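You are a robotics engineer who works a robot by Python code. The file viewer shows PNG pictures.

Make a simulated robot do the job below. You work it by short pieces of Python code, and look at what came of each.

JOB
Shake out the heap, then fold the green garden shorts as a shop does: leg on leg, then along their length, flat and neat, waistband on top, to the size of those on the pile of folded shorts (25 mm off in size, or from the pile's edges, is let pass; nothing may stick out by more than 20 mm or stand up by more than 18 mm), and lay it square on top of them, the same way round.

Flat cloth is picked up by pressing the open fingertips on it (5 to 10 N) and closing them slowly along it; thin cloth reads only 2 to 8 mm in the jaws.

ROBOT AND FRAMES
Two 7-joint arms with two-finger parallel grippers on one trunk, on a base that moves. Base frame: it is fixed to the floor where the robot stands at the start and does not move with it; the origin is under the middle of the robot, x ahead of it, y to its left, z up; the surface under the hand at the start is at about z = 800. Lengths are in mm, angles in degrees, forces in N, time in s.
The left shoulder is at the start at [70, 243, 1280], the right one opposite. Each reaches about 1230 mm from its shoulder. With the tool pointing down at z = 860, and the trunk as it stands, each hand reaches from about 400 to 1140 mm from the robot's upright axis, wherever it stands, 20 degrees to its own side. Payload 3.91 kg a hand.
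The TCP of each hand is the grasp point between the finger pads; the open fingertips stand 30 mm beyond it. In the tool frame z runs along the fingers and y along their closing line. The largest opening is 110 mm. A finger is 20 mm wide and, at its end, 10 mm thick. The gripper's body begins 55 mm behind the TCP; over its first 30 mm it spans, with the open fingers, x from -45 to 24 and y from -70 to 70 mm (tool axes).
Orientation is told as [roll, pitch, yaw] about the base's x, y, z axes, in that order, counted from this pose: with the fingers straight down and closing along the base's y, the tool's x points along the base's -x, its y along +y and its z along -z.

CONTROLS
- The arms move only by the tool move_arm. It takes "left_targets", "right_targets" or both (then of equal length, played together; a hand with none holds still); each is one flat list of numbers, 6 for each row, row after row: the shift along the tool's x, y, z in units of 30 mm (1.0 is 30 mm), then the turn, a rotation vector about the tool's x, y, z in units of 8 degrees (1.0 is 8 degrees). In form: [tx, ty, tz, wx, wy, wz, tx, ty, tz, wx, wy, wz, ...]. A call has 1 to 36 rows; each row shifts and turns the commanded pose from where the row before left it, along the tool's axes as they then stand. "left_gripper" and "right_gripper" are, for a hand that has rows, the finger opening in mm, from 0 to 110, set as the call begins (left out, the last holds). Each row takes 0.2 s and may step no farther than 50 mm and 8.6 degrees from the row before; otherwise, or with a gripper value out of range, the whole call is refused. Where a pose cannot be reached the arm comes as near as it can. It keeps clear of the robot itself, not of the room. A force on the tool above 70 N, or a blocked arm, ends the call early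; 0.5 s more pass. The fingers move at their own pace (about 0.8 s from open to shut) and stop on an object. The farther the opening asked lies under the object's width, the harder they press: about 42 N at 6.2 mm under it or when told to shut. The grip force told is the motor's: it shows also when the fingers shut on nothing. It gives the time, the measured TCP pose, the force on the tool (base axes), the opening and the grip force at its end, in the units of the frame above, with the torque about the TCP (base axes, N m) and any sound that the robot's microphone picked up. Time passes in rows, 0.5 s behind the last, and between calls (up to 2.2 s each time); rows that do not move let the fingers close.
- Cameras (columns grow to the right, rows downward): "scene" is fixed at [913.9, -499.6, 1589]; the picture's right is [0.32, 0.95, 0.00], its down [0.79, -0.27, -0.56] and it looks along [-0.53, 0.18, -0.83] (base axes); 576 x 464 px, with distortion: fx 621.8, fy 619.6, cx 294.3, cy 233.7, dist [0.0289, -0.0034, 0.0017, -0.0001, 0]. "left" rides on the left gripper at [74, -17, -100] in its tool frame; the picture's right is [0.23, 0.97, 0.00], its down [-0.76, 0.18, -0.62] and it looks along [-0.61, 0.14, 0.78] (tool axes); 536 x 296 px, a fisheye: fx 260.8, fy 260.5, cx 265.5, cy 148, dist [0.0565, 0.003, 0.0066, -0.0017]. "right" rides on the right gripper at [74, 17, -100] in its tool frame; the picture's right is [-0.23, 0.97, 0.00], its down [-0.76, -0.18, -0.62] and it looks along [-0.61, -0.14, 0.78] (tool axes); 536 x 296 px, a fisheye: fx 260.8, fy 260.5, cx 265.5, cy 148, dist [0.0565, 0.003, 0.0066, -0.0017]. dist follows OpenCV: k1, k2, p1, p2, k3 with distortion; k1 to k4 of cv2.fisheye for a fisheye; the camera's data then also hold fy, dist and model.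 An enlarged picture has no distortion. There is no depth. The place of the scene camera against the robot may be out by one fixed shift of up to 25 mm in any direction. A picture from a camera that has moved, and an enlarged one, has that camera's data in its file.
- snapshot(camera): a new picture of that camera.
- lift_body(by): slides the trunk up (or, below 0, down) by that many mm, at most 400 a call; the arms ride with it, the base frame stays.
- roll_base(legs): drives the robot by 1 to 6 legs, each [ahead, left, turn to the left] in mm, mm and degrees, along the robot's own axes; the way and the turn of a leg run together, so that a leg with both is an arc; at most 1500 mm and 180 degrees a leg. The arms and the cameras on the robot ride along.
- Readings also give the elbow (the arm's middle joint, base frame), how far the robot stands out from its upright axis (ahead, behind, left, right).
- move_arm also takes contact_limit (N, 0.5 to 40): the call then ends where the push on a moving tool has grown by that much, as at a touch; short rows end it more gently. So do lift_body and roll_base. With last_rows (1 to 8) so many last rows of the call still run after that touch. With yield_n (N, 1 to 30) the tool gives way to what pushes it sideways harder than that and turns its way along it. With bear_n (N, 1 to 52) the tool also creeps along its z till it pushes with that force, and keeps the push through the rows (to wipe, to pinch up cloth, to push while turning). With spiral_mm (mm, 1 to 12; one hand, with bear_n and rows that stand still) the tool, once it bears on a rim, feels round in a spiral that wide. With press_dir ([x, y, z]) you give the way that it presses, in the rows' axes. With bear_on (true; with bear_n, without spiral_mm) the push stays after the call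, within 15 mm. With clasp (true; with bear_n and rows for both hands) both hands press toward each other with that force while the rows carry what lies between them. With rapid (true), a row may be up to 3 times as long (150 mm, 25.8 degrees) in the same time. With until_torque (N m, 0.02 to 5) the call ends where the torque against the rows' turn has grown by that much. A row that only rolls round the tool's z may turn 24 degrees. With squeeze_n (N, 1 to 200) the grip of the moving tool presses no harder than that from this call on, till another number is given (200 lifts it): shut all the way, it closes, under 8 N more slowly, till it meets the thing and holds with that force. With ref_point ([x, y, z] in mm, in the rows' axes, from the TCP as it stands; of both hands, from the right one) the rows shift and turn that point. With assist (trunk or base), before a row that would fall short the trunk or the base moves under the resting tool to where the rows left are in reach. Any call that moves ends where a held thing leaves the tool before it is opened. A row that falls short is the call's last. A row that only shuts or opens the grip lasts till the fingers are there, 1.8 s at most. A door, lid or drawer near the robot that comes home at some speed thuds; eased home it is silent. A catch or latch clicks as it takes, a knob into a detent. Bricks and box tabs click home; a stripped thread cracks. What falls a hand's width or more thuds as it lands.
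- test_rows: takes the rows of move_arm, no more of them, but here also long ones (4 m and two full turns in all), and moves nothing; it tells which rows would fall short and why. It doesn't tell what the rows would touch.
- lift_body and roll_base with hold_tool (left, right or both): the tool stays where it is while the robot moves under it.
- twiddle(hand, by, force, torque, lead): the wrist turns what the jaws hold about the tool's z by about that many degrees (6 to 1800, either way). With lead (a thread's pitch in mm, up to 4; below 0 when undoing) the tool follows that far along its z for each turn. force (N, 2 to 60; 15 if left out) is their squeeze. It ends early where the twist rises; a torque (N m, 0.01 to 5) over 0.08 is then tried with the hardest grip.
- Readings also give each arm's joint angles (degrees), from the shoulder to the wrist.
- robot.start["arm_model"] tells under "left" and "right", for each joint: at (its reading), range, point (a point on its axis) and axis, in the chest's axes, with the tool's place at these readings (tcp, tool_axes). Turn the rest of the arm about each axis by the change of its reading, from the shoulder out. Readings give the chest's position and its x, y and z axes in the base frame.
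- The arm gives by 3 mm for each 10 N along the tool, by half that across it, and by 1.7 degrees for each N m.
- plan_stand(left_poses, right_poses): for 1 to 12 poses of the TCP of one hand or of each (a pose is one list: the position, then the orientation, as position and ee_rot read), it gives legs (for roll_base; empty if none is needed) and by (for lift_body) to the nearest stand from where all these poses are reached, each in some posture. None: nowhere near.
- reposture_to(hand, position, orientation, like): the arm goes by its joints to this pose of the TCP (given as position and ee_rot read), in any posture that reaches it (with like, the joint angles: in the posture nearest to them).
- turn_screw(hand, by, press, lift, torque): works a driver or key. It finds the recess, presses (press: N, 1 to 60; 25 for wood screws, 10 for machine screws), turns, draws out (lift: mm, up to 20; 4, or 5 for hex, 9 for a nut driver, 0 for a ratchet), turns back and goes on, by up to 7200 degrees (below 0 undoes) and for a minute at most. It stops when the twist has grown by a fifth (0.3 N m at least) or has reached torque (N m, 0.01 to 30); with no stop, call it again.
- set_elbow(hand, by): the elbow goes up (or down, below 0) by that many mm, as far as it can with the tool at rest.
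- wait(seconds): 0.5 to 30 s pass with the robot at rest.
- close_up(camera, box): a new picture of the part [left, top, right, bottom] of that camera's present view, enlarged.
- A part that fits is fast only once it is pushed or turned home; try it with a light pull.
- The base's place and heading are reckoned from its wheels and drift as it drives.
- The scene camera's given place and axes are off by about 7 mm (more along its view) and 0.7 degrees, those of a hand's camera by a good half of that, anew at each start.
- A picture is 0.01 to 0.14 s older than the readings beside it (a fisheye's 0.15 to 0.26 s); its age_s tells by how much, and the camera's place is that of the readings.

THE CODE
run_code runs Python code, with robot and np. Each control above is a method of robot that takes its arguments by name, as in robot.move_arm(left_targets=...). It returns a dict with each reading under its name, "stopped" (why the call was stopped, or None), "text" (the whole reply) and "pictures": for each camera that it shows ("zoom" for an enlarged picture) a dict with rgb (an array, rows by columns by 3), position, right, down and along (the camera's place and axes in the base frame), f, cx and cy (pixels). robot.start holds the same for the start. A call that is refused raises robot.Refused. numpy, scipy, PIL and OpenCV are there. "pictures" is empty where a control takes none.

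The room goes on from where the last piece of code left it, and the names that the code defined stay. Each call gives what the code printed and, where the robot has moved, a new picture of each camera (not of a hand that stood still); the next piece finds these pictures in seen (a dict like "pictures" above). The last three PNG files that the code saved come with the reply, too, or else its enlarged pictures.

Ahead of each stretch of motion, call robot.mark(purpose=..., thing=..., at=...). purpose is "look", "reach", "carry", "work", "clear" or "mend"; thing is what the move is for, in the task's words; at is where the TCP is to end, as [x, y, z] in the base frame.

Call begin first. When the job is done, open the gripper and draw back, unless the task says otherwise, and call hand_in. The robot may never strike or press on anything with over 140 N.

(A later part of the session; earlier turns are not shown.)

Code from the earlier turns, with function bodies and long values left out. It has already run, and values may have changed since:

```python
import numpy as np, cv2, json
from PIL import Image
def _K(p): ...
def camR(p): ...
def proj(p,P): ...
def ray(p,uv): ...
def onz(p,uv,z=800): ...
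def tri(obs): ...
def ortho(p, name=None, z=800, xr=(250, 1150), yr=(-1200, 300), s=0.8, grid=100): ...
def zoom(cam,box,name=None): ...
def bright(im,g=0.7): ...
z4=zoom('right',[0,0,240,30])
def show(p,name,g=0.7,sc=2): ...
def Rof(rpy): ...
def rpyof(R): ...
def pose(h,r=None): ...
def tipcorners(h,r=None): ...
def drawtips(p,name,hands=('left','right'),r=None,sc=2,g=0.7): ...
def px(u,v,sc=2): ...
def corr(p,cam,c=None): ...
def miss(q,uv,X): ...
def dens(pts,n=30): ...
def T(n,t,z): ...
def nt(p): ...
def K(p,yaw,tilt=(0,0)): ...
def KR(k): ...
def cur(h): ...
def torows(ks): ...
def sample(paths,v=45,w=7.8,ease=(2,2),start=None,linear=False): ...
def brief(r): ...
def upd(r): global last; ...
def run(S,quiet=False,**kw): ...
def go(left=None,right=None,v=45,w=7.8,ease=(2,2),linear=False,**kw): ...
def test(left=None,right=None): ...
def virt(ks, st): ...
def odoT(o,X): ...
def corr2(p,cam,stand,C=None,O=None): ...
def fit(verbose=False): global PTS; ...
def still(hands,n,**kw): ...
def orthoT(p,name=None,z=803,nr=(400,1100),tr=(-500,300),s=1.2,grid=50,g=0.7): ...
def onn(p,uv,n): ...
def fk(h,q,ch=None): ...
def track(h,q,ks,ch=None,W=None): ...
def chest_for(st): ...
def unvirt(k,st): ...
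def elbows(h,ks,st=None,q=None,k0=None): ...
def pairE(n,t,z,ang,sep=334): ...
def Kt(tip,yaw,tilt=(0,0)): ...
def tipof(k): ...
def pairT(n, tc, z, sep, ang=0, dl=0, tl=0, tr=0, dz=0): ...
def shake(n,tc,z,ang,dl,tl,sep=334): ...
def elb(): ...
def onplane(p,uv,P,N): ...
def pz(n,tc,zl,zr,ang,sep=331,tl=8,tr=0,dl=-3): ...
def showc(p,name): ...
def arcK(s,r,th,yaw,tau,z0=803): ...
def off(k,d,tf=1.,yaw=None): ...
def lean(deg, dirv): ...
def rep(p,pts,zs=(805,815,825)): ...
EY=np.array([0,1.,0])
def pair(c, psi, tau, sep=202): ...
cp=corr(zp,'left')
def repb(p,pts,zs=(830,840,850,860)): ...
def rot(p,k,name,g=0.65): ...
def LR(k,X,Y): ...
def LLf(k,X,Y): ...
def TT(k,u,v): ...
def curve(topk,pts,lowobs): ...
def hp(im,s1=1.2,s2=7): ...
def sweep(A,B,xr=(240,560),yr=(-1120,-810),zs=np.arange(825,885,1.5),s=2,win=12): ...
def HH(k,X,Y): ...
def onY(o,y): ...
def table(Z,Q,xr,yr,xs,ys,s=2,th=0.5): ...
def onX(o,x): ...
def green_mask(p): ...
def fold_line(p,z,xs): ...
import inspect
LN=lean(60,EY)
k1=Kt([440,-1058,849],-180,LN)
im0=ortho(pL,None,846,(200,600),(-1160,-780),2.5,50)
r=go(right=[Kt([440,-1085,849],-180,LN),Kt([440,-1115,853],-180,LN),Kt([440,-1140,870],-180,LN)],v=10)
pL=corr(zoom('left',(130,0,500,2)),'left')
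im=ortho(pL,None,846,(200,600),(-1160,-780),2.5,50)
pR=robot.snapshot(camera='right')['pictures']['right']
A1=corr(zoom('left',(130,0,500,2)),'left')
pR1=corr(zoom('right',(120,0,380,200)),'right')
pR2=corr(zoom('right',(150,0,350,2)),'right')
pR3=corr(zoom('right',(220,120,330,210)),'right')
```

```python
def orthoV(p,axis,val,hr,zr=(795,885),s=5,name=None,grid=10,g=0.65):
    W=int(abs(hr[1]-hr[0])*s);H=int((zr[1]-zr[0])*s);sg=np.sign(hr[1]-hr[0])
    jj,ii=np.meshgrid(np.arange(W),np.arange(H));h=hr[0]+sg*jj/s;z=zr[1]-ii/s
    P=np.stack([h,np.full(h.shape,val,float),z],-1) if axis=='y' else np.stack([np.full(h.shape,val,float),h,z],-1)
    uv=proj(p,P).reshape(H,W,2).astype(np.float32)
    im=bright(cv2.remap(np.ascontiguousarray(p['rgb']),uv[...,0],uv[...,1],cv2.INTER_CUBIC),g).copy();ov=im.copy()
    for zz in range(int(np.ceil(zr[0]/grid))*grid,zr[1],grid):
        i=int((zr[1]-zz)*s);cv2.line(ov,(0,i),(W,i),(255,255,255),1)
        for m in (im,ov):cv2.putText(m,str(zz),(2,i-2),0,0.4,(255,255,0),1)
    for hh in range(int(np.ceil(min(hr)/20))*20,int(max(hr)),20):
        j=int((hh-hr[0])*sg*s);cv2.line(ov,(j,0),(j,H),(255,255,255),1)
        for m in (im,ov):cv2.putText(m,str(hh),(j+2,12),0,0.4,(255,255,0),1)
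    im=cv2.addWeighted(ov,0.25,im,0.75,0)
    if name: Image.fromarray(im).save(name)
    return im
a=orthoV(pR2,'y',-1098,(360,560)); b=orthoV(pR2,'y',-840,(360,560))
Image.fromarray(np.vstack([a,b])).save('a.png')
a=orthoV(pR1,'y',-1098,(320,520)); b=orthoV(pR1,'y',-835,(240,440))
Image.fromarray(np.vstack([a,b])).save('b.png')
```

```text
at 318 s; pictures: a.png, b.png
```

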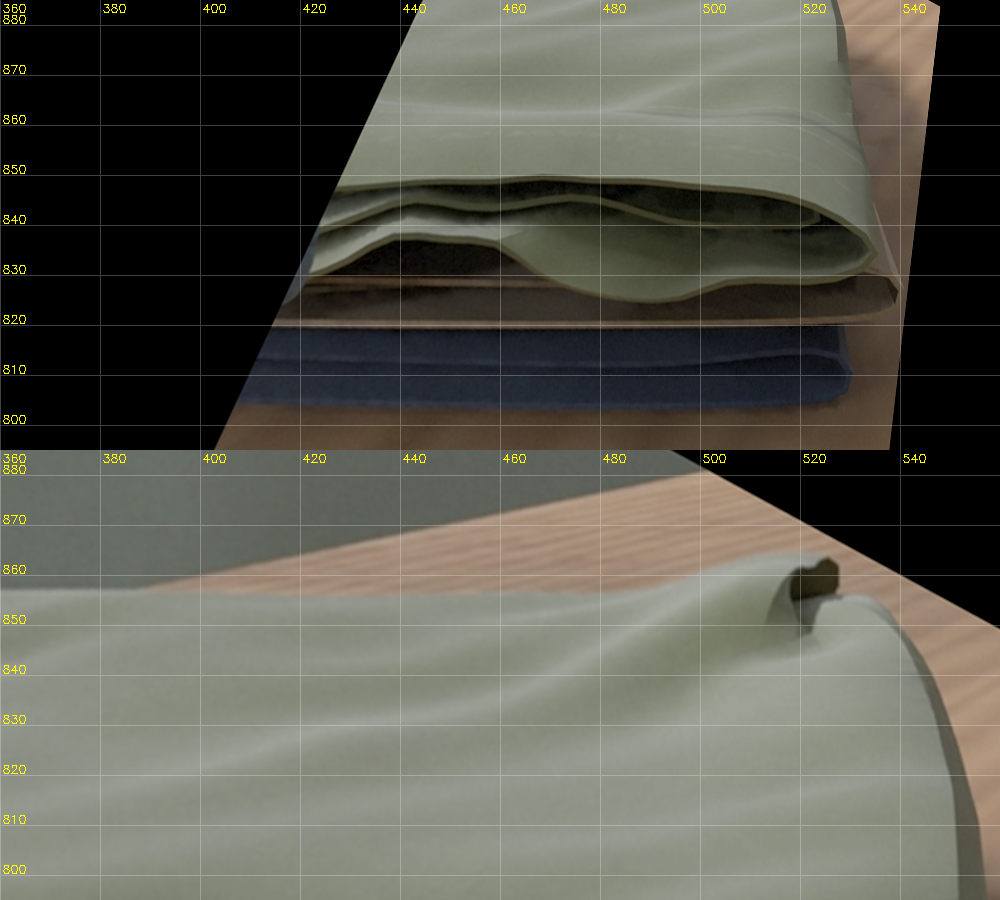

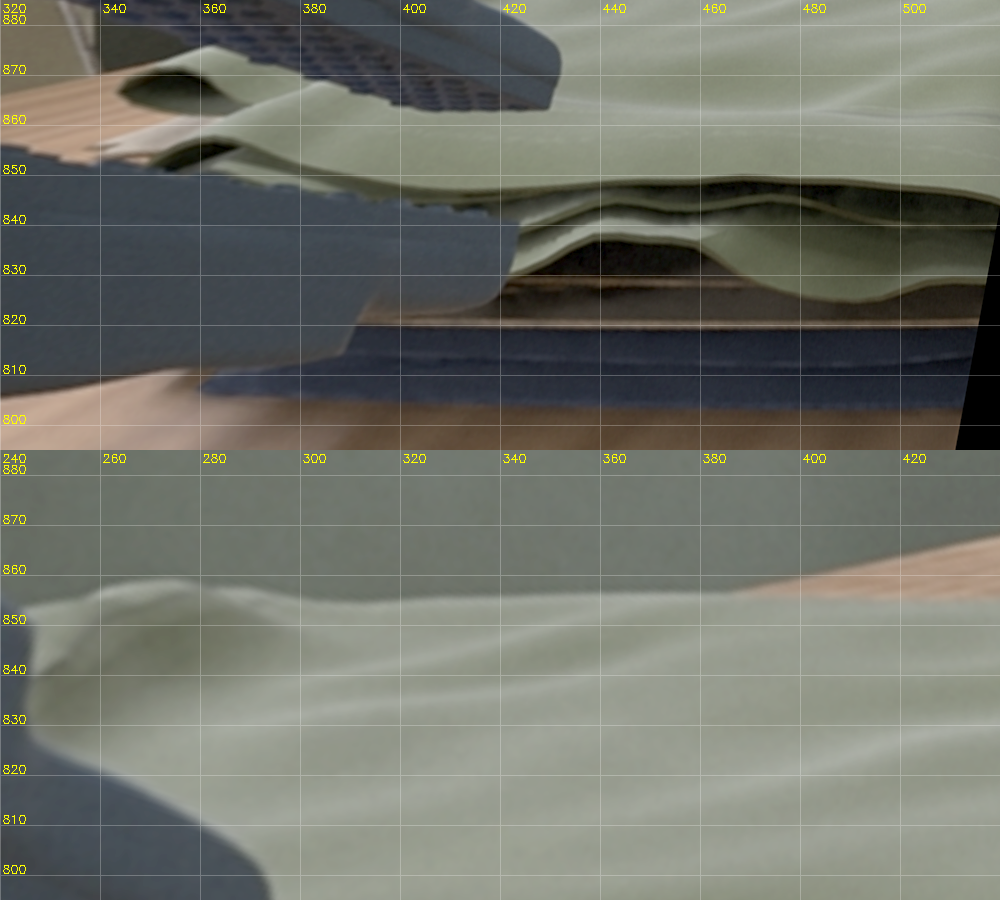

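```python
s=robot.snapshot(camera='left')['pictures']['left']
print(s.keys())
Image.fromarray(bright(s['rgb'],0.65)).resize((1072,592),Image.LANCZOS).save('a.png')
pz=corr(zoom('left',(165,25,245,105)),'left')
rot(pz,0,'b.png')
s=robot.snapshot(camera='right')['pictures']['right']
pz2=corr(zoom('right',(135,0,185,40)),'right')
rot(pz2,3,'c.png')
```

```text
dict_keys(['position', 'right', 'down', 'along', 'f', 'cx', 'cy', 'fy', 'dist', 'model', 'age_s', 'rgb'])
at 318 s; pictures: a.png, b.png, c.png
```

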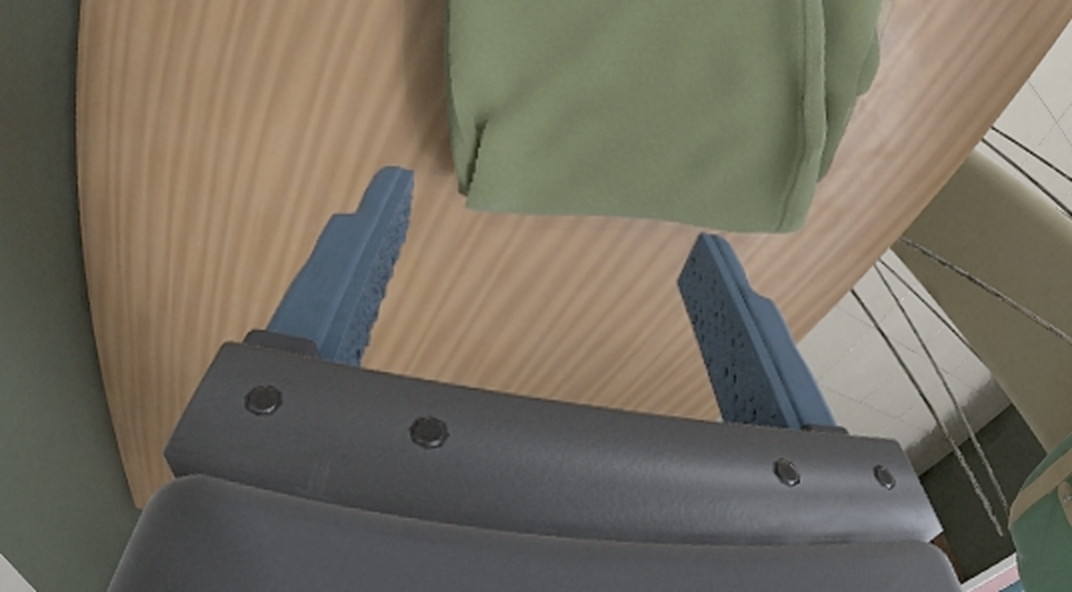

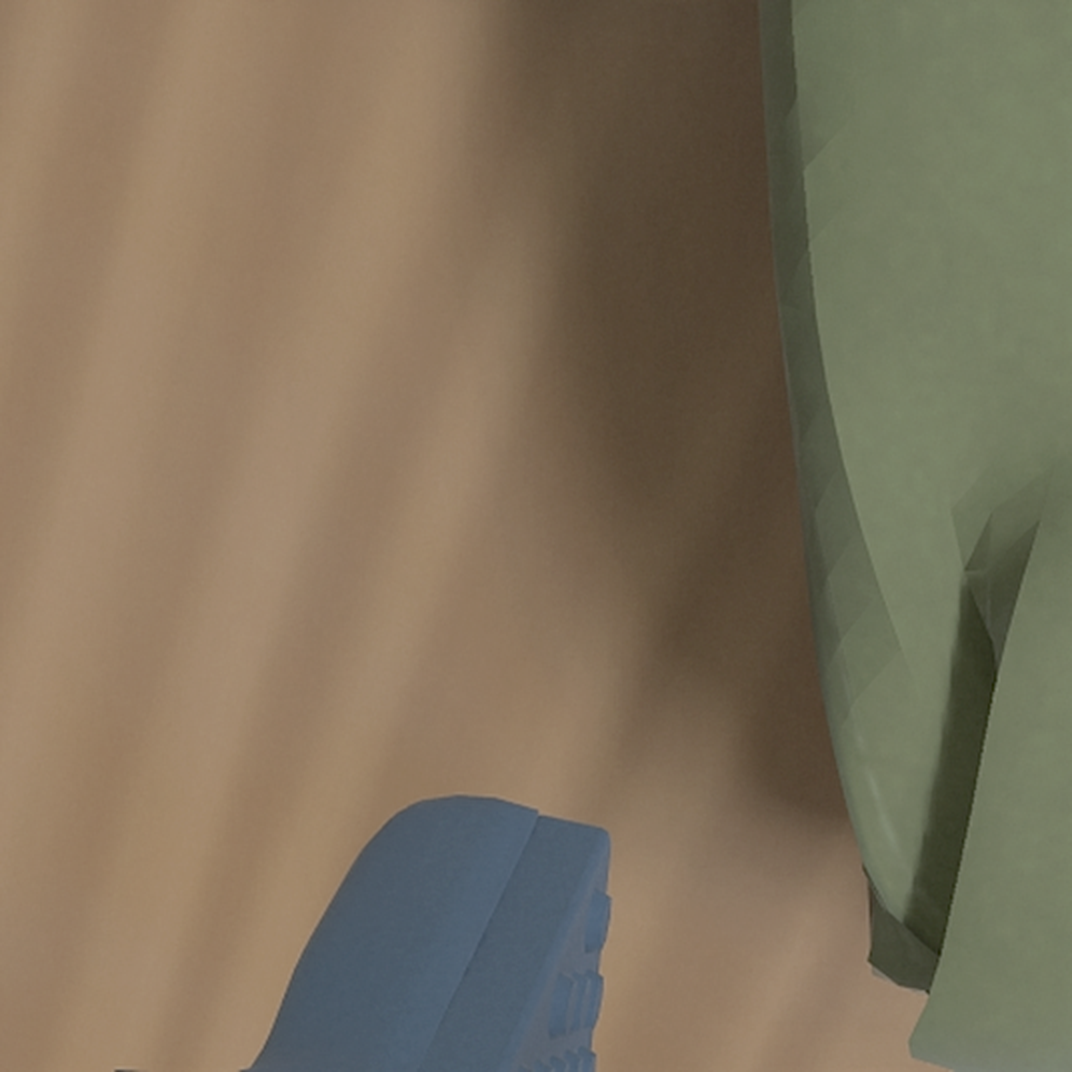

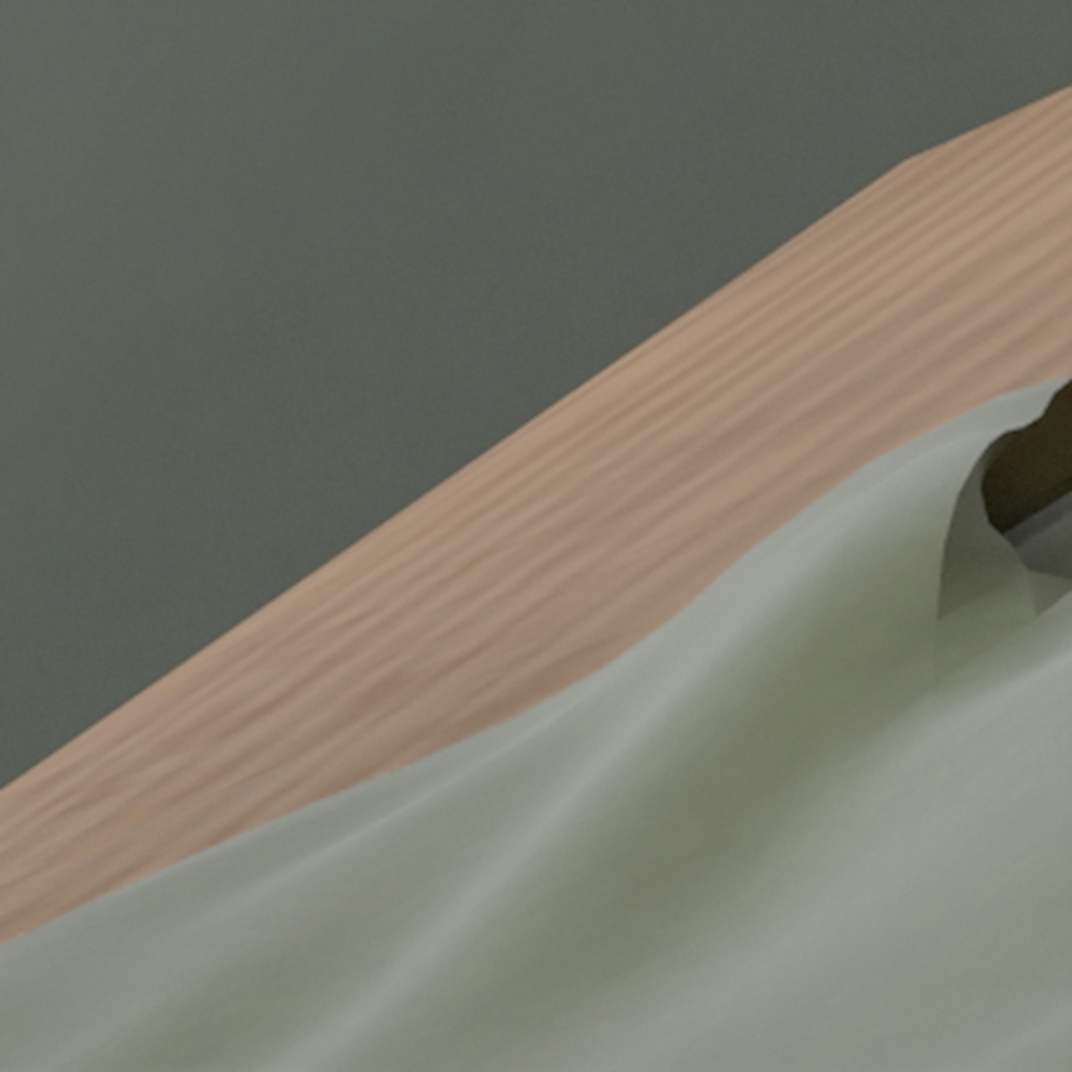

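```python
L=[]
for k,v in list(globals().items()):
    if isinstance(v,dict) and 'rgb' in v and 'position' in v: L.append((k,v))
    elif isinstance(v,dict):
        for k2,v2 in v.items():
            if isinstance(v2,dict) and 'rgb' in v2 and 'position' in v2: L.append((f'{k}[{k2}]',v2))
    elif isinstance(v,(list,tuple)):
        for i,v2 in enumerate(v[:50]):
            if isinstance(v2,dict) and 'rgb' in v2 and 'position' in v2: L.append((f'{k}[{i}]',v2))
print(len(L))
for k,v in L:
    try:
        uv=proj(v,np.array([[400,-950,831.]]))[0];H,W=v['rgb'].shape[:2]
        d=np.dot(np.array([400,-950,831.])-np.asarray(v['position']),v['along'])
        if d>0 and 0<uv[0]<W and 0<uv[1]<H: print(k,np.round(v['position']),round(v['f']),np.round(uv),'mm/px',round(d/v['f'],2))
    except Exception as e: print(k,e)
```

```text
205
seen[right] [  513. -1261.   922.] 261 [226.  74.] mm/px 1.25
seen[left] [  486. -1005.  1176.] 261 [330.  17.] mm/px 1.17
s [  513. -1261.   922.] 261 [226.  74.] mm/px 1.25
P0[right] [ 421. -576. 1218.] 261 [51. 38.] mm/px 1.31
z4 [ 421. -576. 1218.] 349 [196. 317.] mm/px 0.98
R5 [ 332. -953. 1147.] 325 [229.  89.] mm/px 0.63
P1[right] [ 244. -898. 1217.] 261 [277.  77.] mm/px 1.55
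a2 [ 244. -898. 1217.] 494 [254. 325.] mm/px 0.82
A2 [ 244. -901. 1209.] 494 [256. 329.] mm/px 0.8
B1 [  493. -1007.  1174.] 277 [255. 319.] mm/px 1.11
P2[right] [ 473. -675. 1122.] 261 [491.  10.] mm/px 0.9
B2 [  493. -1007.  1174.] 277 [255. 319.] mm/px 1.11
b11 [ 536. -495. 1301.] 472 [360. 460.] mm/px 1.37
f1 [ 592. -282. 1449.] 286 [ 13. 100.] mm/px 1.52
F1 [ 588. -289. 1448.] 286 [ 23. 106.] mm/px 1.54
h2 [ 548. -372. 1473.] 261 [206. 147.] mm/px 2.49
h3 [ 623. -615. 1458.] 605 [ 69. 481.] mm/px 1.11
H2 [ 548. -379. 1473.] 261 [211. 150.] mm/px 2.5
P3[right] [ 713. -732. 1090.] 261 [192. 218.] mm/px 1.64
pL0 [  486. -1005.  1176.] 277 [247. 316.] mm/px 1.11
zp [ 390. -724. 1226.] 496 [259.  96.] mm/px 0.61
cp [ 389. -732. 1224.] 496 [275. 104.] mm/px 0.61
pRp [  377. -1077.  1195.] 261 [43. 34.] mm/px 0.91
LOW[l2] [ 425. -699.  951.] 605 [275.  13.] mm/px 0.32
LOW[r2] [ 373. -704.  939.] 606 [301.  33.] mm/px 0.32
TOP[l] [ 431. -960. 1165.] 472 [324. 104.] mm/px 0.52
TOP[r] [ 372. -952. 1158.] 473 [211. 100.] mm/px 0.51
TOP[lw] [ 431. -960. 1165.] 325 [314. 189.] mm/px 0.76
TOP[rw] [ 372. -952. 1158.] 325 [218. 188.] mm/px 0.74
p [  335. -1003.  1024.] 280 [306.  66.] mm/px 0.42
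A [  493. -1007.  1175.] 886 [475. 105.] mm/px 0.35
B [  498. -1115.  1055.] 269 [257. 344.] mm/px 1.06
HV[b] [  320. -1209.   910.] 410 [111.  14.] mm/px 0.4
HV[h] [  509. -1244.   890.] 414 [185. 261.] mm/px 0.73
HV[i] [  509. -1244.   890.] 379 [214. 424.] mm/px 0.8
HV[j] [  510. -1200.   884.] 547 [150. 281.] mm/px 0.49
HV[k] [  514. -1169.   895.] 379 [260. 407.] mm/px 0.66
ref [ 431. -960. 1165.] 325 [313. 188.] mm/px 0.76
now [ 430. -961. 1165.] 325 [314. 189.] mm/px 0.76
V1 [ 371. -929. 1002.] 325 [318.  26.] mm/px 0.36
L1 [ 430. -961. 1165.] 325 [314. 189.] mm/px 0.76
L2 [  500. -1141.  1019.] 325 [343. 467.] mm/px 0.84
L2b [  500. -1141.  1019.] 261 [332. 188.] mm/px 1.05
A1 [  493. -1007.  1175.] 277 [255. 319.] mm/px 1.11
L4 [  498. -1115.  1055.] 269 [257. 344.] mm/px 1.06
L4b [  498. -1115.  1055.] 261 [337. 148.] mm/px 1.09
L4c [  498. -1115.  1055.] 354 [231. 470.] mm/px 0.8
R4 [  335. -1003.  1024.] 280 [306.  66.] mm/px 0.42
L5 [  493. -1007.  1175.] 323 [264. 277.] mm/px 0.95
L6 [  493. -1007.  1175.] 277 [255. 319.] mm/px 1.11
L7 [  493. -1007.  1175.] 886 [475. 105.] mm/px 0.35
L8 [  493. -1007.  1175.] 718 [ 91. 156.] mm/px 0.43
B0 [  493. -1007.  1174.] 277 [255. 319.] mm/px 1.11
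pL [  493. -1007.  1175.] 277 [255. 319.] mm/px 1.11
pR [  513. -1261.   922.] 261 [226.  74.] mm/px 1.25
pR1 [  513. -1252.   920.] 450 [235. 246.] mm/px 0.71
pR2 [  513. -1252.   920.] 605 [219. 483.] mm/px 0.53
at 318 s; pictures: none, as the robot has not moved
```

```python
ims=[]
for p_ in (cp,corr(z4,'right')):
    ims.append(bright(ortho(p_,None,829,(200,600),(-1160,-780),2.5,50),0.65))
Image.fromarray(ims[0]).save('a.png');Image.fromarray(ims[1]).save('b.png')
Image.fromarray(bright(ortho(A1,None,838,(200,600),(-1160,-780),2.5,50),0.65)).save('c.png')
```

```text
at 318 s; pictures: a.png, b.png, c.png
```

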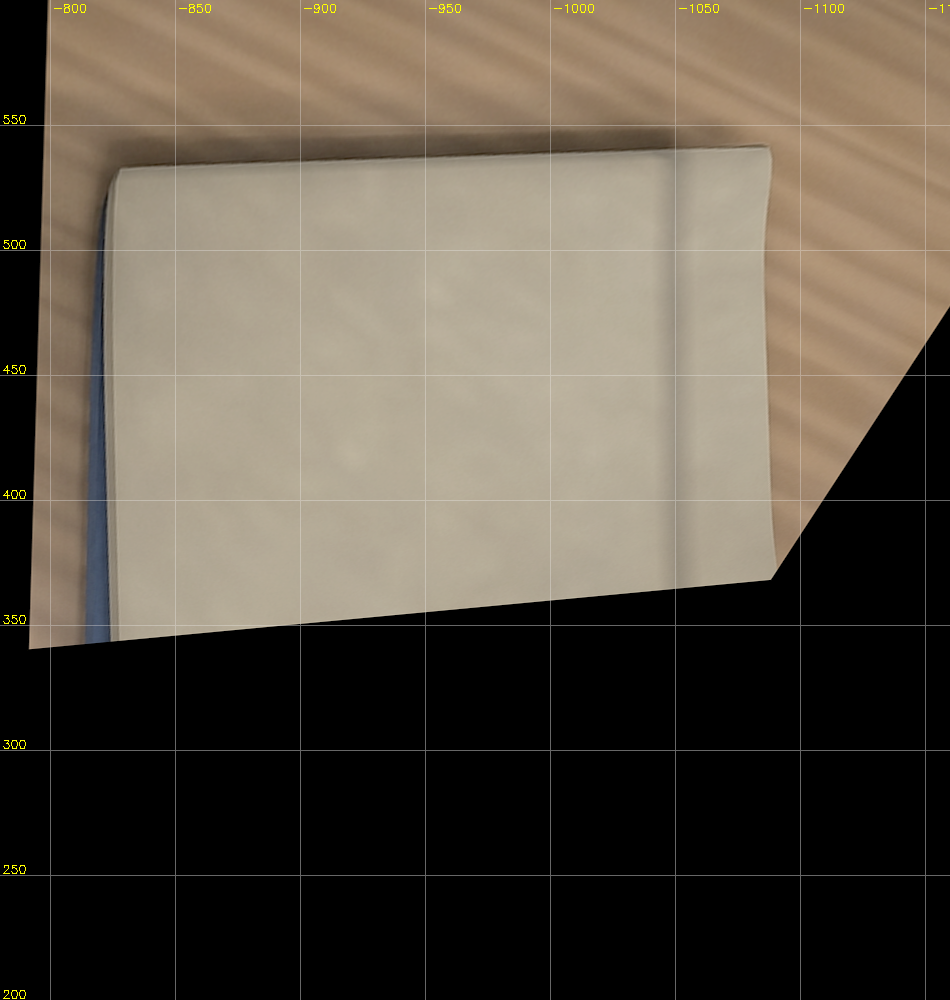

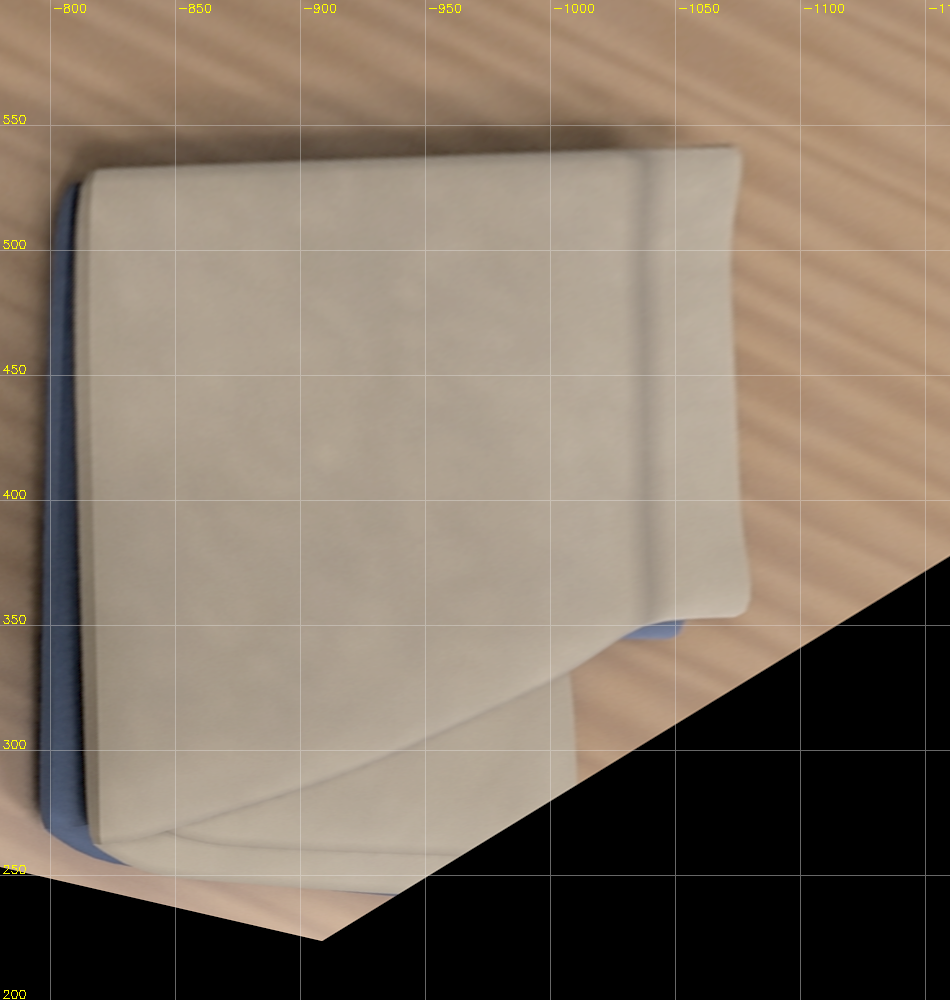

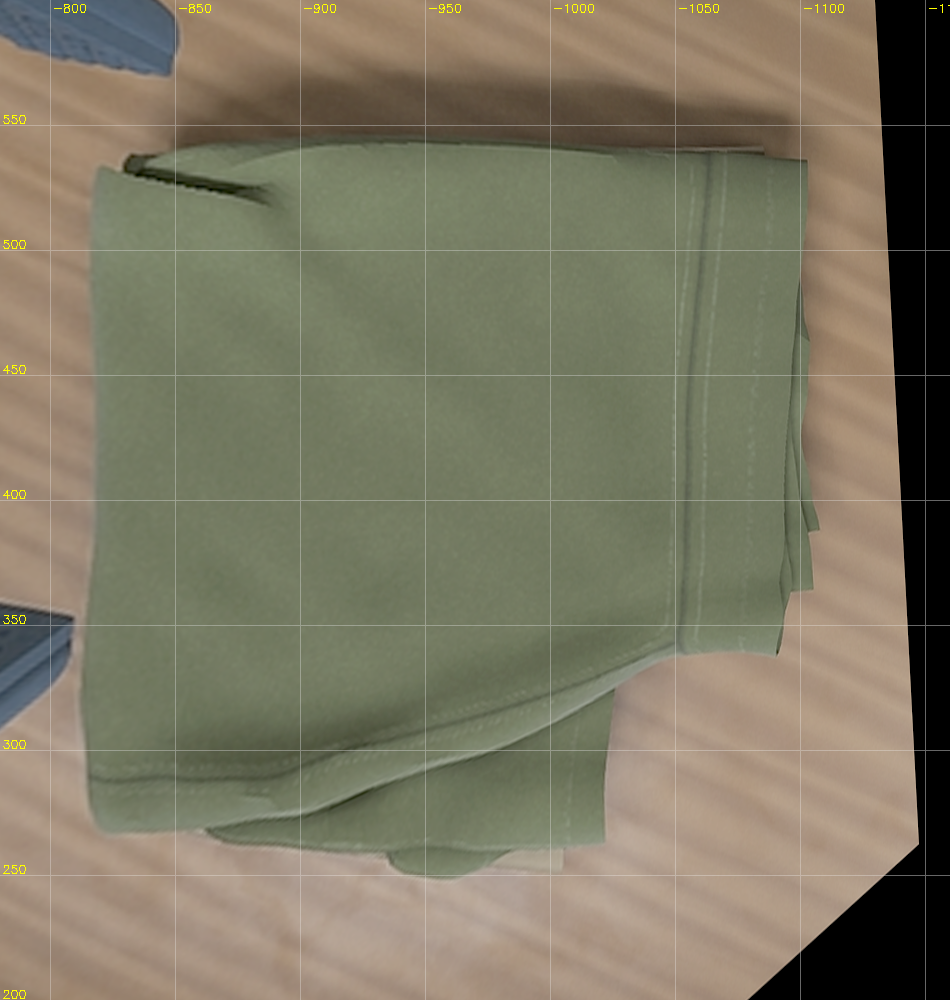

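```python
robot.mark(purpose='reach',thing='near waistband corner of the green garden shorts',at=[372,-1168,880])
r=go(right=[Kt([372,-1142,865],-180,LN)],v=25,right_gripper=24)
pR4=corr(zoom('right',(190,0,350,160)),'right')
rot(pR4,3,'a.png')
a=orthoV(pR4,'y',-1104,(320,480),s=6)
Image.fromarray(a).save('b.png')
pL4=corr(zoom('left',(250,0,330,2)),'left')
A2=corr(zoom('left',(200,0,430,2)),'left')
print(pR4['position'])
Image.fromarray(bright(ortho(A1,None,835,(320,480),(-1140,-1020),6,10),0.65)).save('c.png')
```

```text
rows 5
t 319.4 stopped: None
  left [482.5, -929.8, 1075.2] [0.0, -0.1, 80.1] F [0.2, -0.1, 0.0] w 84.0 grip 0.0 q [99.8, 17.9, -103.0, 96.1, -82.1, 79.1, -11.7] elb [418.0, -433.0, 1361.0]
  right [373.0, -1167.9, 880.7] [-59.9, -0.3, -179.6] F [-0.2, -0.4, -0.1] w 23.5 grip 0.1 q [71.9, 65.2, -98.4, 94.2, -33.1, 62.0, -13.0] elb [-73.0, -1447.0, 1194.0]
   ["right joints allow a turn about the tool's z of: [210.0, -170.0]", 'stops so far: 1']
[  447.23579244 -1254.23953737   913.88278635]
at 319 s; pictures: scene, right, a.png, b.png, c.png
```

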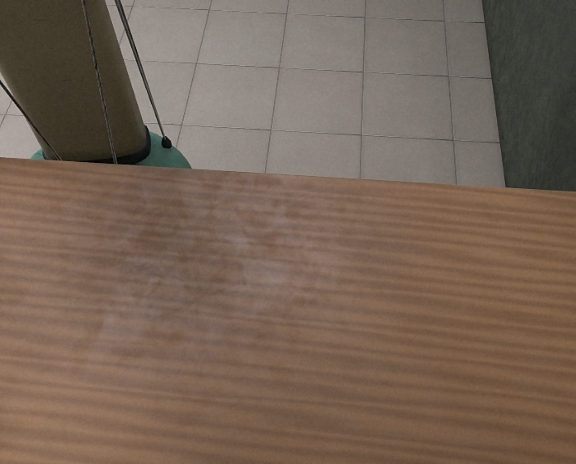

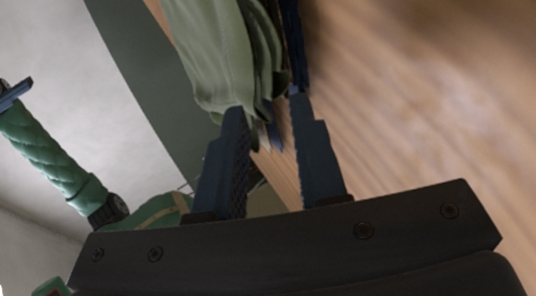

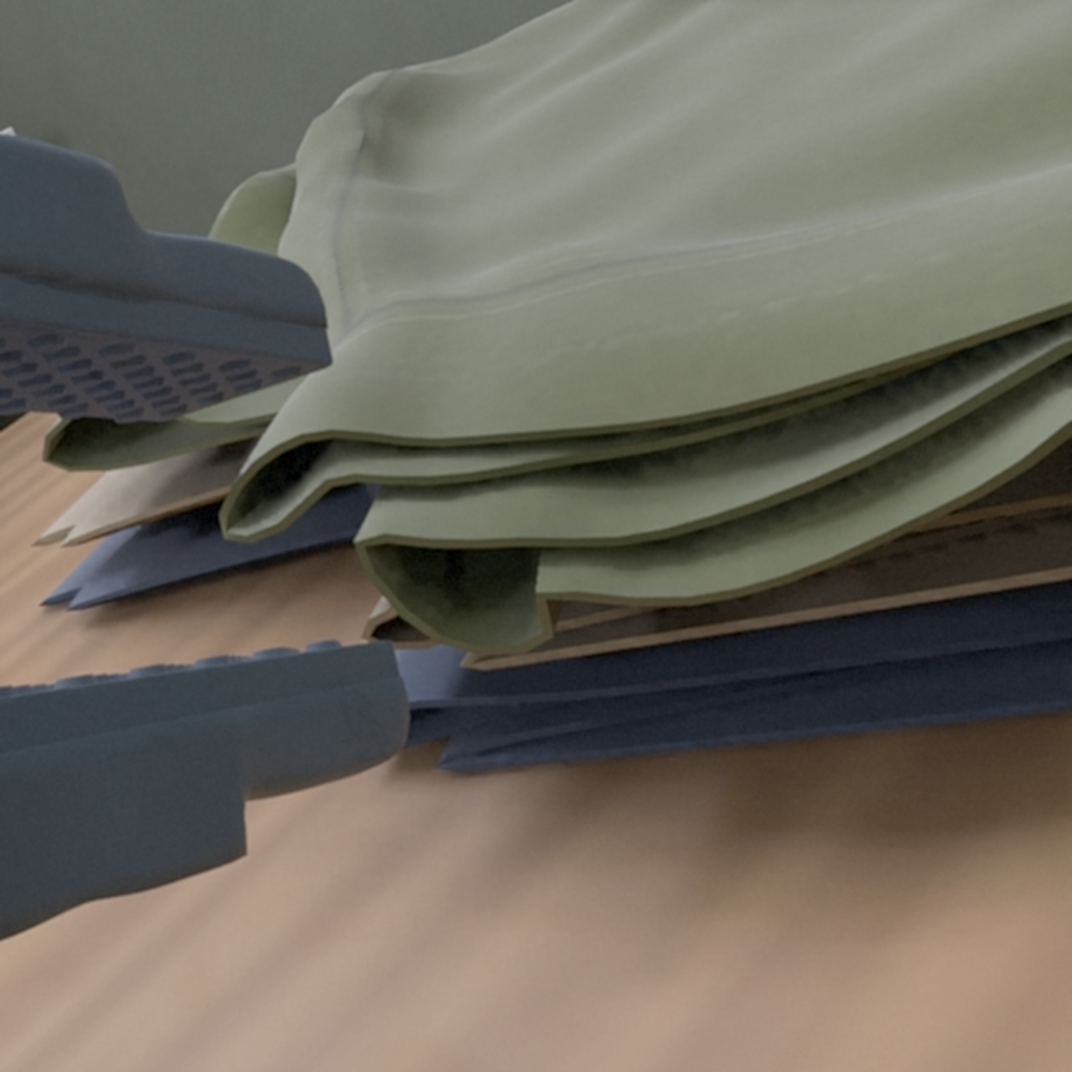

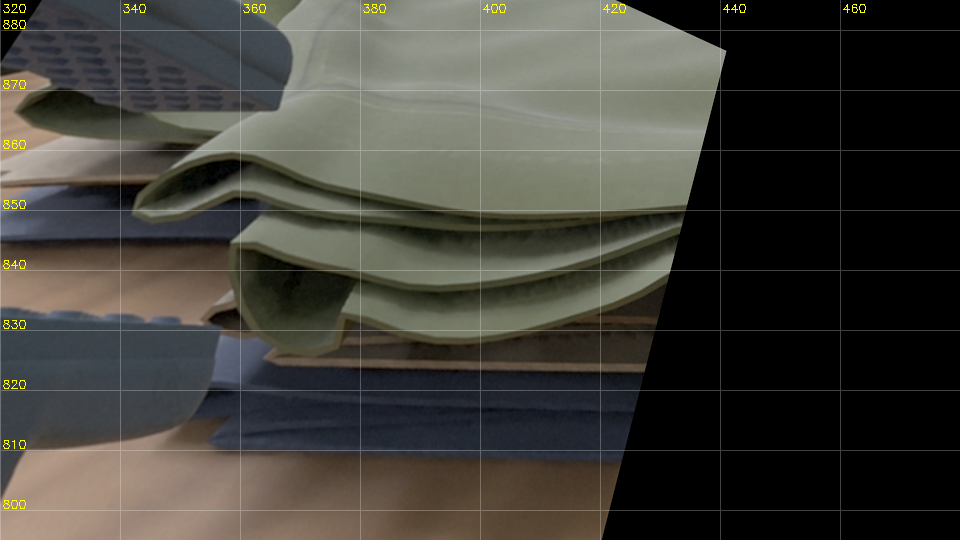

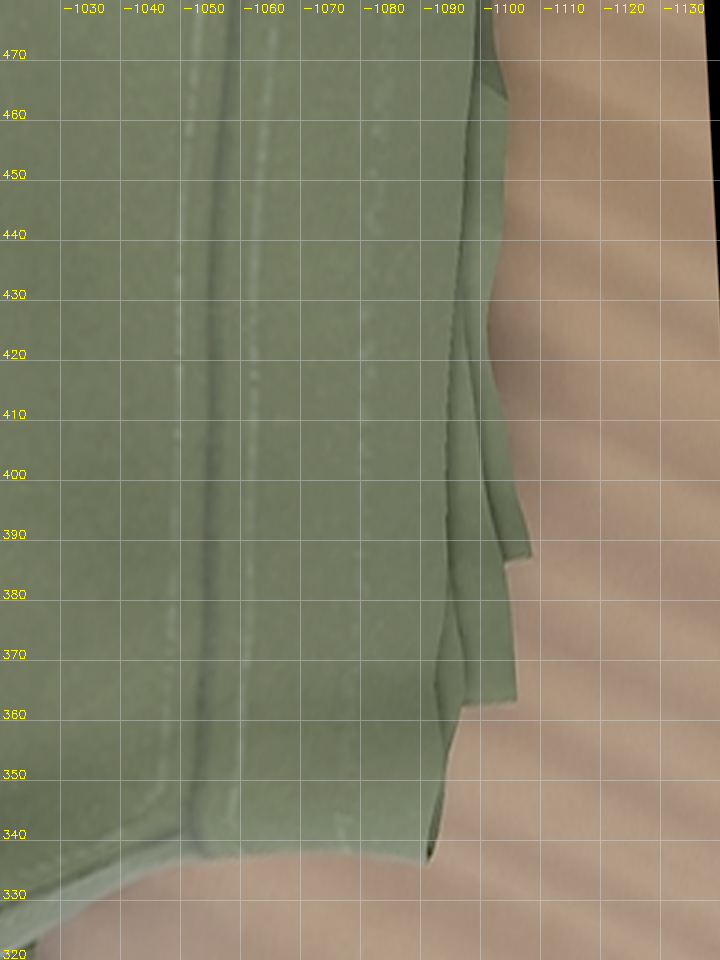

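```python
def T2(pa,Pa,pb,Pb): return tri([(pa,proj(pa,np.array([Pa],float))[0]),(pb,proj(pb,np.array([Pb],float))[0])])
print('Bside',T2(A1,(363,-1106,835),pR4,(358.5,-1104,844.5)))
print('Bkink',T2(A1,(387,-1108.5,835),pR4,(377.5,-1104,832)))
print('Acorner',T2(A1,(336.5,-1091.5,835),pR4,(342.5,-1104,850)))
print('far corner',T2(A1,(536,-1102.5,838),pR2,(535,-1098,834.5)))
print('pile far corner',T2(A1,(541.5,-1085.5,838),pR2,(540,-1098,827)))
print('dog-ear',T2(A1,(533,-822,838),pR2,(527,-840,863)))
# same features between the two right-hand views
print('Acorner RR',T2(pR1,(349,-1098,850.5),pR4,(342.5,-1104,850)))
```

```text
Bside (array([  362.8, -1104.9,   843.9]), [3.6, 3.6])
Bkink (array([  383.5, -1109.8,   834.4]), [3.3, 3.3])
Acorner (array([  337. , -1091. ,   843.4]), [3.3, 3.3])
far corner (array([  535.2, -1102.6,   837.2]), [0.9, 0.9])
pile far corner (array([  542.7, -1089.2,   821.8]), [1.1, 1.1])
dog-ear (array([ 528.6, -835.5,  862.5]), [1.5, 1.5])
Acorner RR (array([  319.3, -1070.4,   836.9]), [1.1, 1.1])
at 319 s; pictures: none, as the robot has not moved
```

```python
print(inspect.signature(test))
W0=Kt([377,-1136,852],-250,lean(14,EY)); W1=Kt([377,-1129,821],-270,lean(3,EY)); W2=Kt([377,-1105,821],-270,lean(3,EY))
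try:
    print(test(right=[W0,W1,W2]))
except Exception as e: print('ERR',e)
```

```text
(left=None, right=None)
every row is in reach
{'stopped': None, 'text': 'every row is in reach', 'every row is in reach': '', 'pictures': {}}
at 319 s; pictures: scene
```

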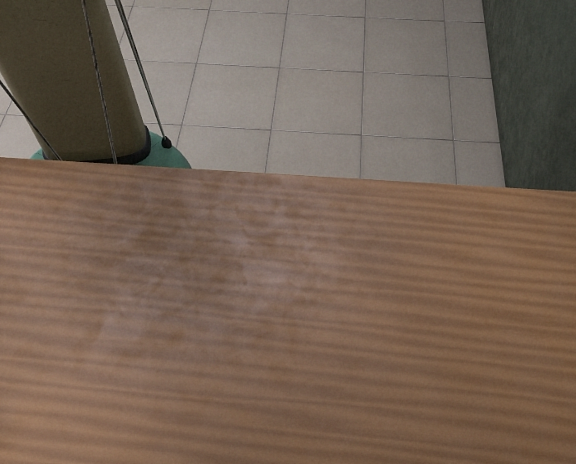

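```python
W0=Kt([376,-1138,852],-250,lean(14,EY)); W1=Kt([376,-1130,821],-270,lean(3,EY))
robot.mark(purpose='reach',thing='near waistband corner of the green garden shorts',at=W1[:3].round().tolist())
r=go(right=[W0,W1],v=20,right_gripper=9)
pR5=corr(zoom('right',(130,0,400,200)),'right')
rot(pR5,0,'a.png')
A3=corr(zoom('left',(130,0,500,2)),'left')
Image.fromarray(bright(ortho(A3,None,835,(300,560),(-1150,-950),4,10),0.65)).save('b.png')
Image.fromarray(orthoV(pR5,'y',-1104,(300,460),s=6)).save('c.png')
print(pR5['position'])
```

```text
rows 16
t 323.0 stopped: None
  left [482.5, -929.6, 1075.1] [0.0, -0.1, 80.1] F [0.1, 0.0, 0.0] w 84.0 grip 0.1 q [99.8, 17.8, -103.0, 96.1, -82.2, 79.0, -11.6] elb [418.0, -434.0, 1362.0]
  right [376.0, -1131.1, 849.9] [-0.3, -3.2, 89.8] F [-0.3, -0.5, -0.1] w 9.2 grip 0.1 q [95.0, 54.9, -123.3, 109.9, -96.0, 59.0, 133.7] elb [26.0, -1415.9, 1290.0]
   ["right joints allow a turn about the tool's z of: [40.0, -300.0]", 'stops so far: 1']
[  360.72915054 -1209.42915221   937.5510937 ]
at 323 s; pictures: scene, right, a.png, b.png, c.png
```

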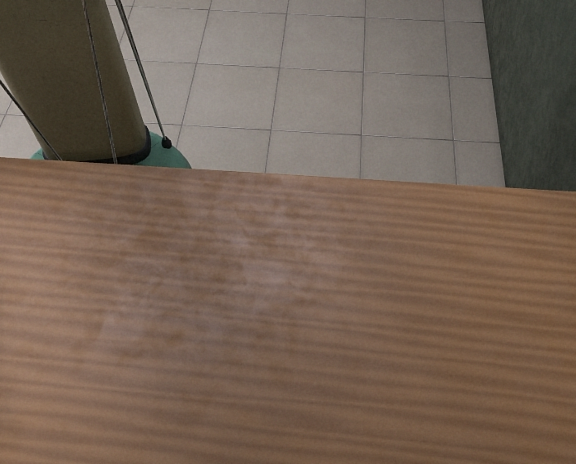

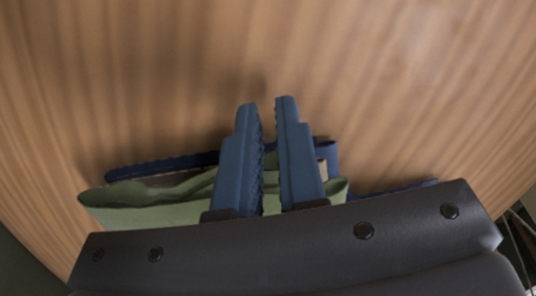

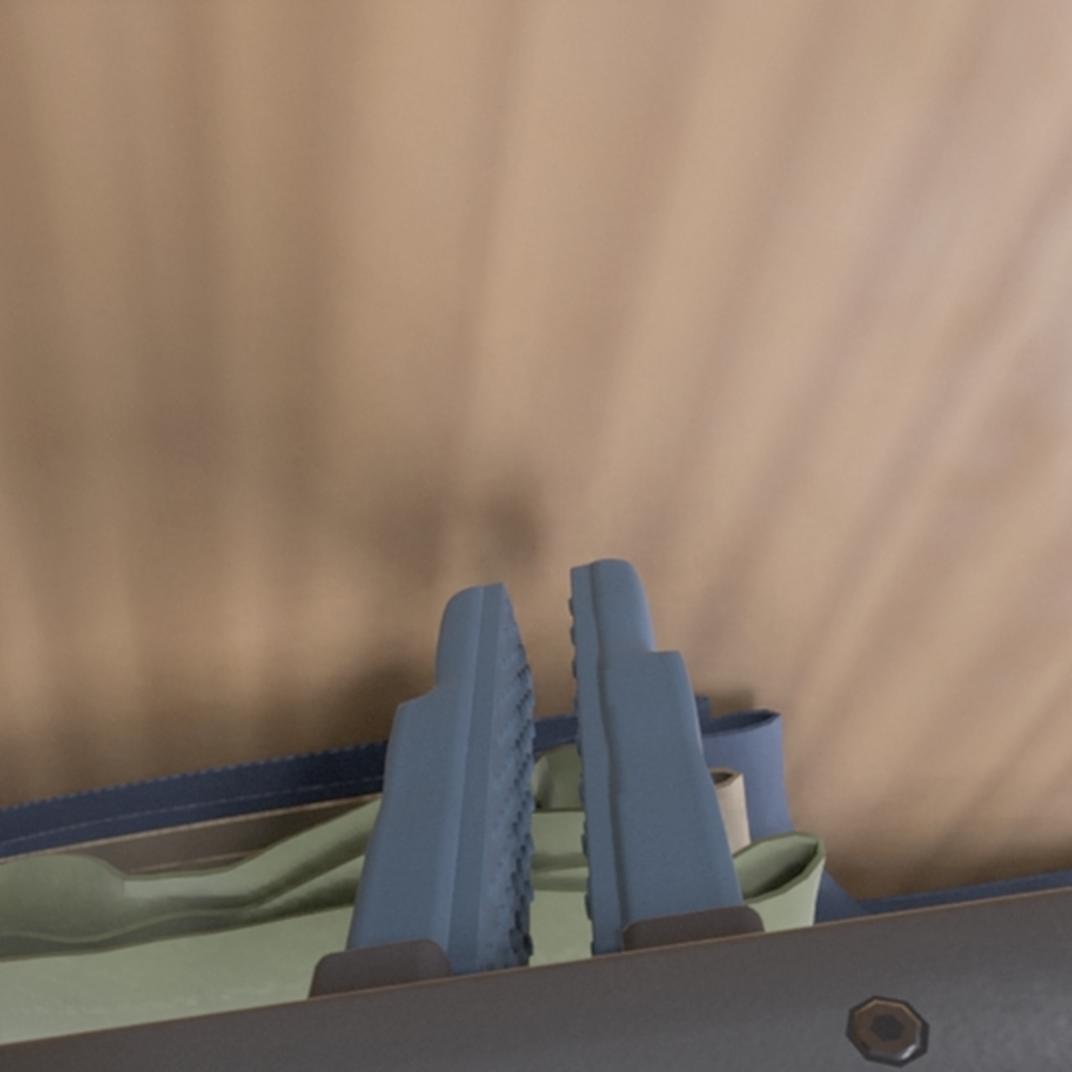

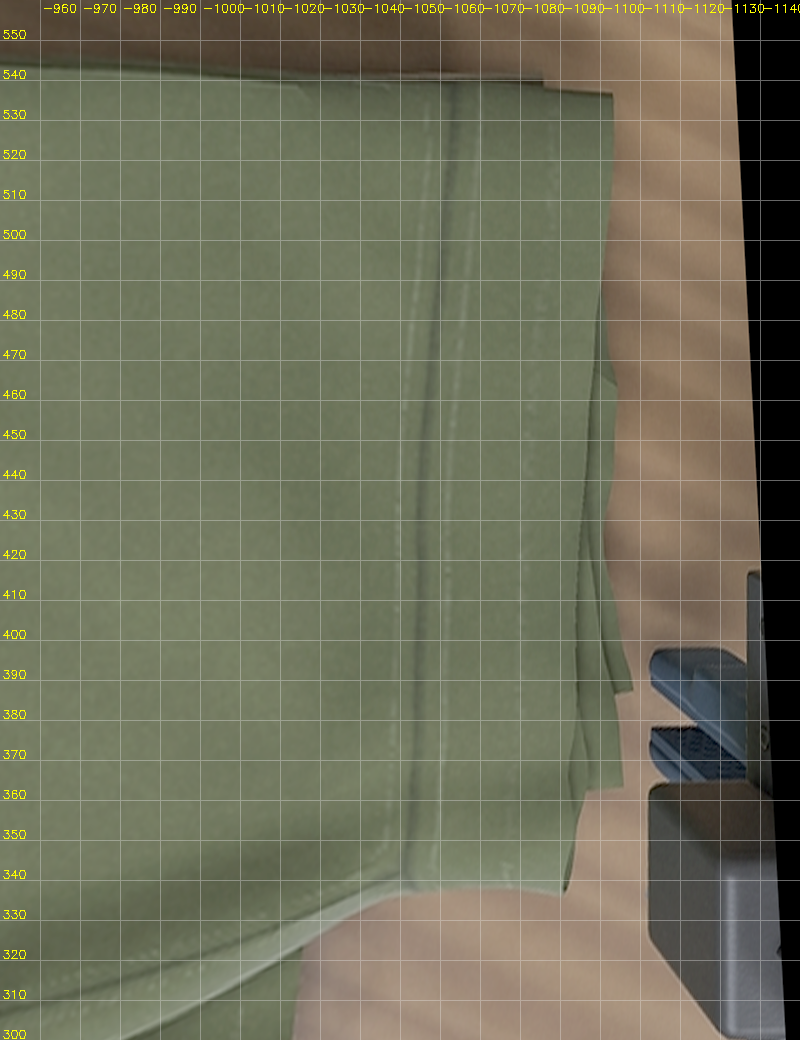

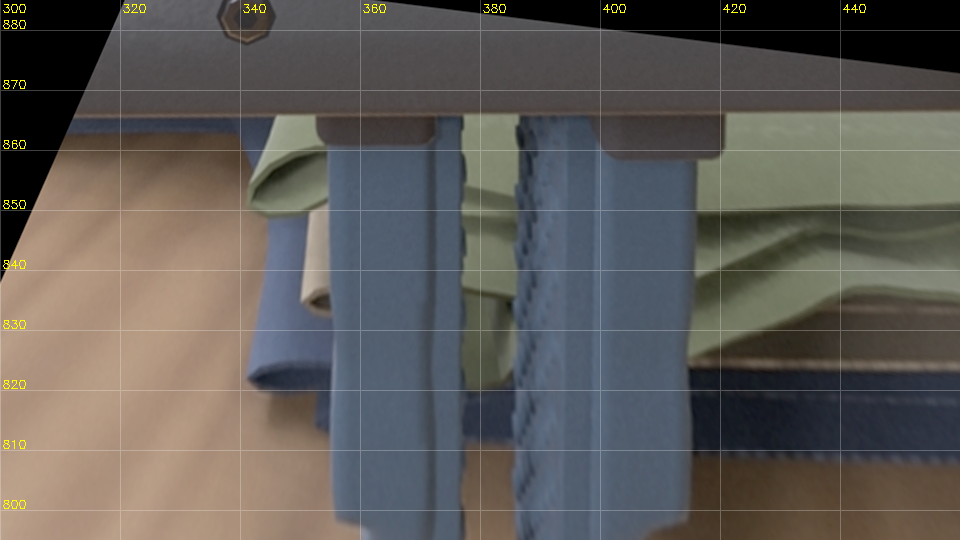

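```python
W1b=Kt([376,-1122,816],-270,lean(3,EY)); W2=Kt([376,-1108,816],-270,lean(3,EY))
robot.mark(purpose='work',thing='square in the near waistband corner of the green garden shorts',at=W2[:3].round().tolist())
r=go(right=[W1b,W2],v=3,contact_limit=2.0)
pR6=corr(zoom('right',(100,60,370,250)),'right')
rot(pR6,2,'a.png')
A4=corr(zoom('left',(130,0,500,2)),'left')
Image.fromarray(bright(ortho(A4,None,846,(200,600),(-1160,-780),2.5,50),0.65)).save('b.png')
Image.fromarray(orthoV(pR6,'y',-1098,(300,540),s=4)).save('c.png')
```

```text
rows 10
t 325.5 stopped: None
  left [482.3, -929.9, 1075.2] [0.0, -0.2, 80.1] F [0.1, -0.1, -0.3] w 84.0 grip 0.1 q [99.8, 17.8, -103.0, 96.1, -82.2, 79.1, -11.6] elb [418.0, -434.0, 1362.0]
  right [375.7, -1110.3, 846.5] [0.3, -3.0, 89.9] F [-0.5, -1.3, -0.5] w 9.2 grip 0.1 q [94.3, 53.2, -122.9, 110.4, -96.4, 59.5, 135.9] elb [41.0, -1408.0, 1287.0]
   ["right joints allow a turn about the tool's z of: [30.0, -300.0]", 'stops so far: 1']
at 326 s; pictures: scene, right, a.png, b.png, c.png
```

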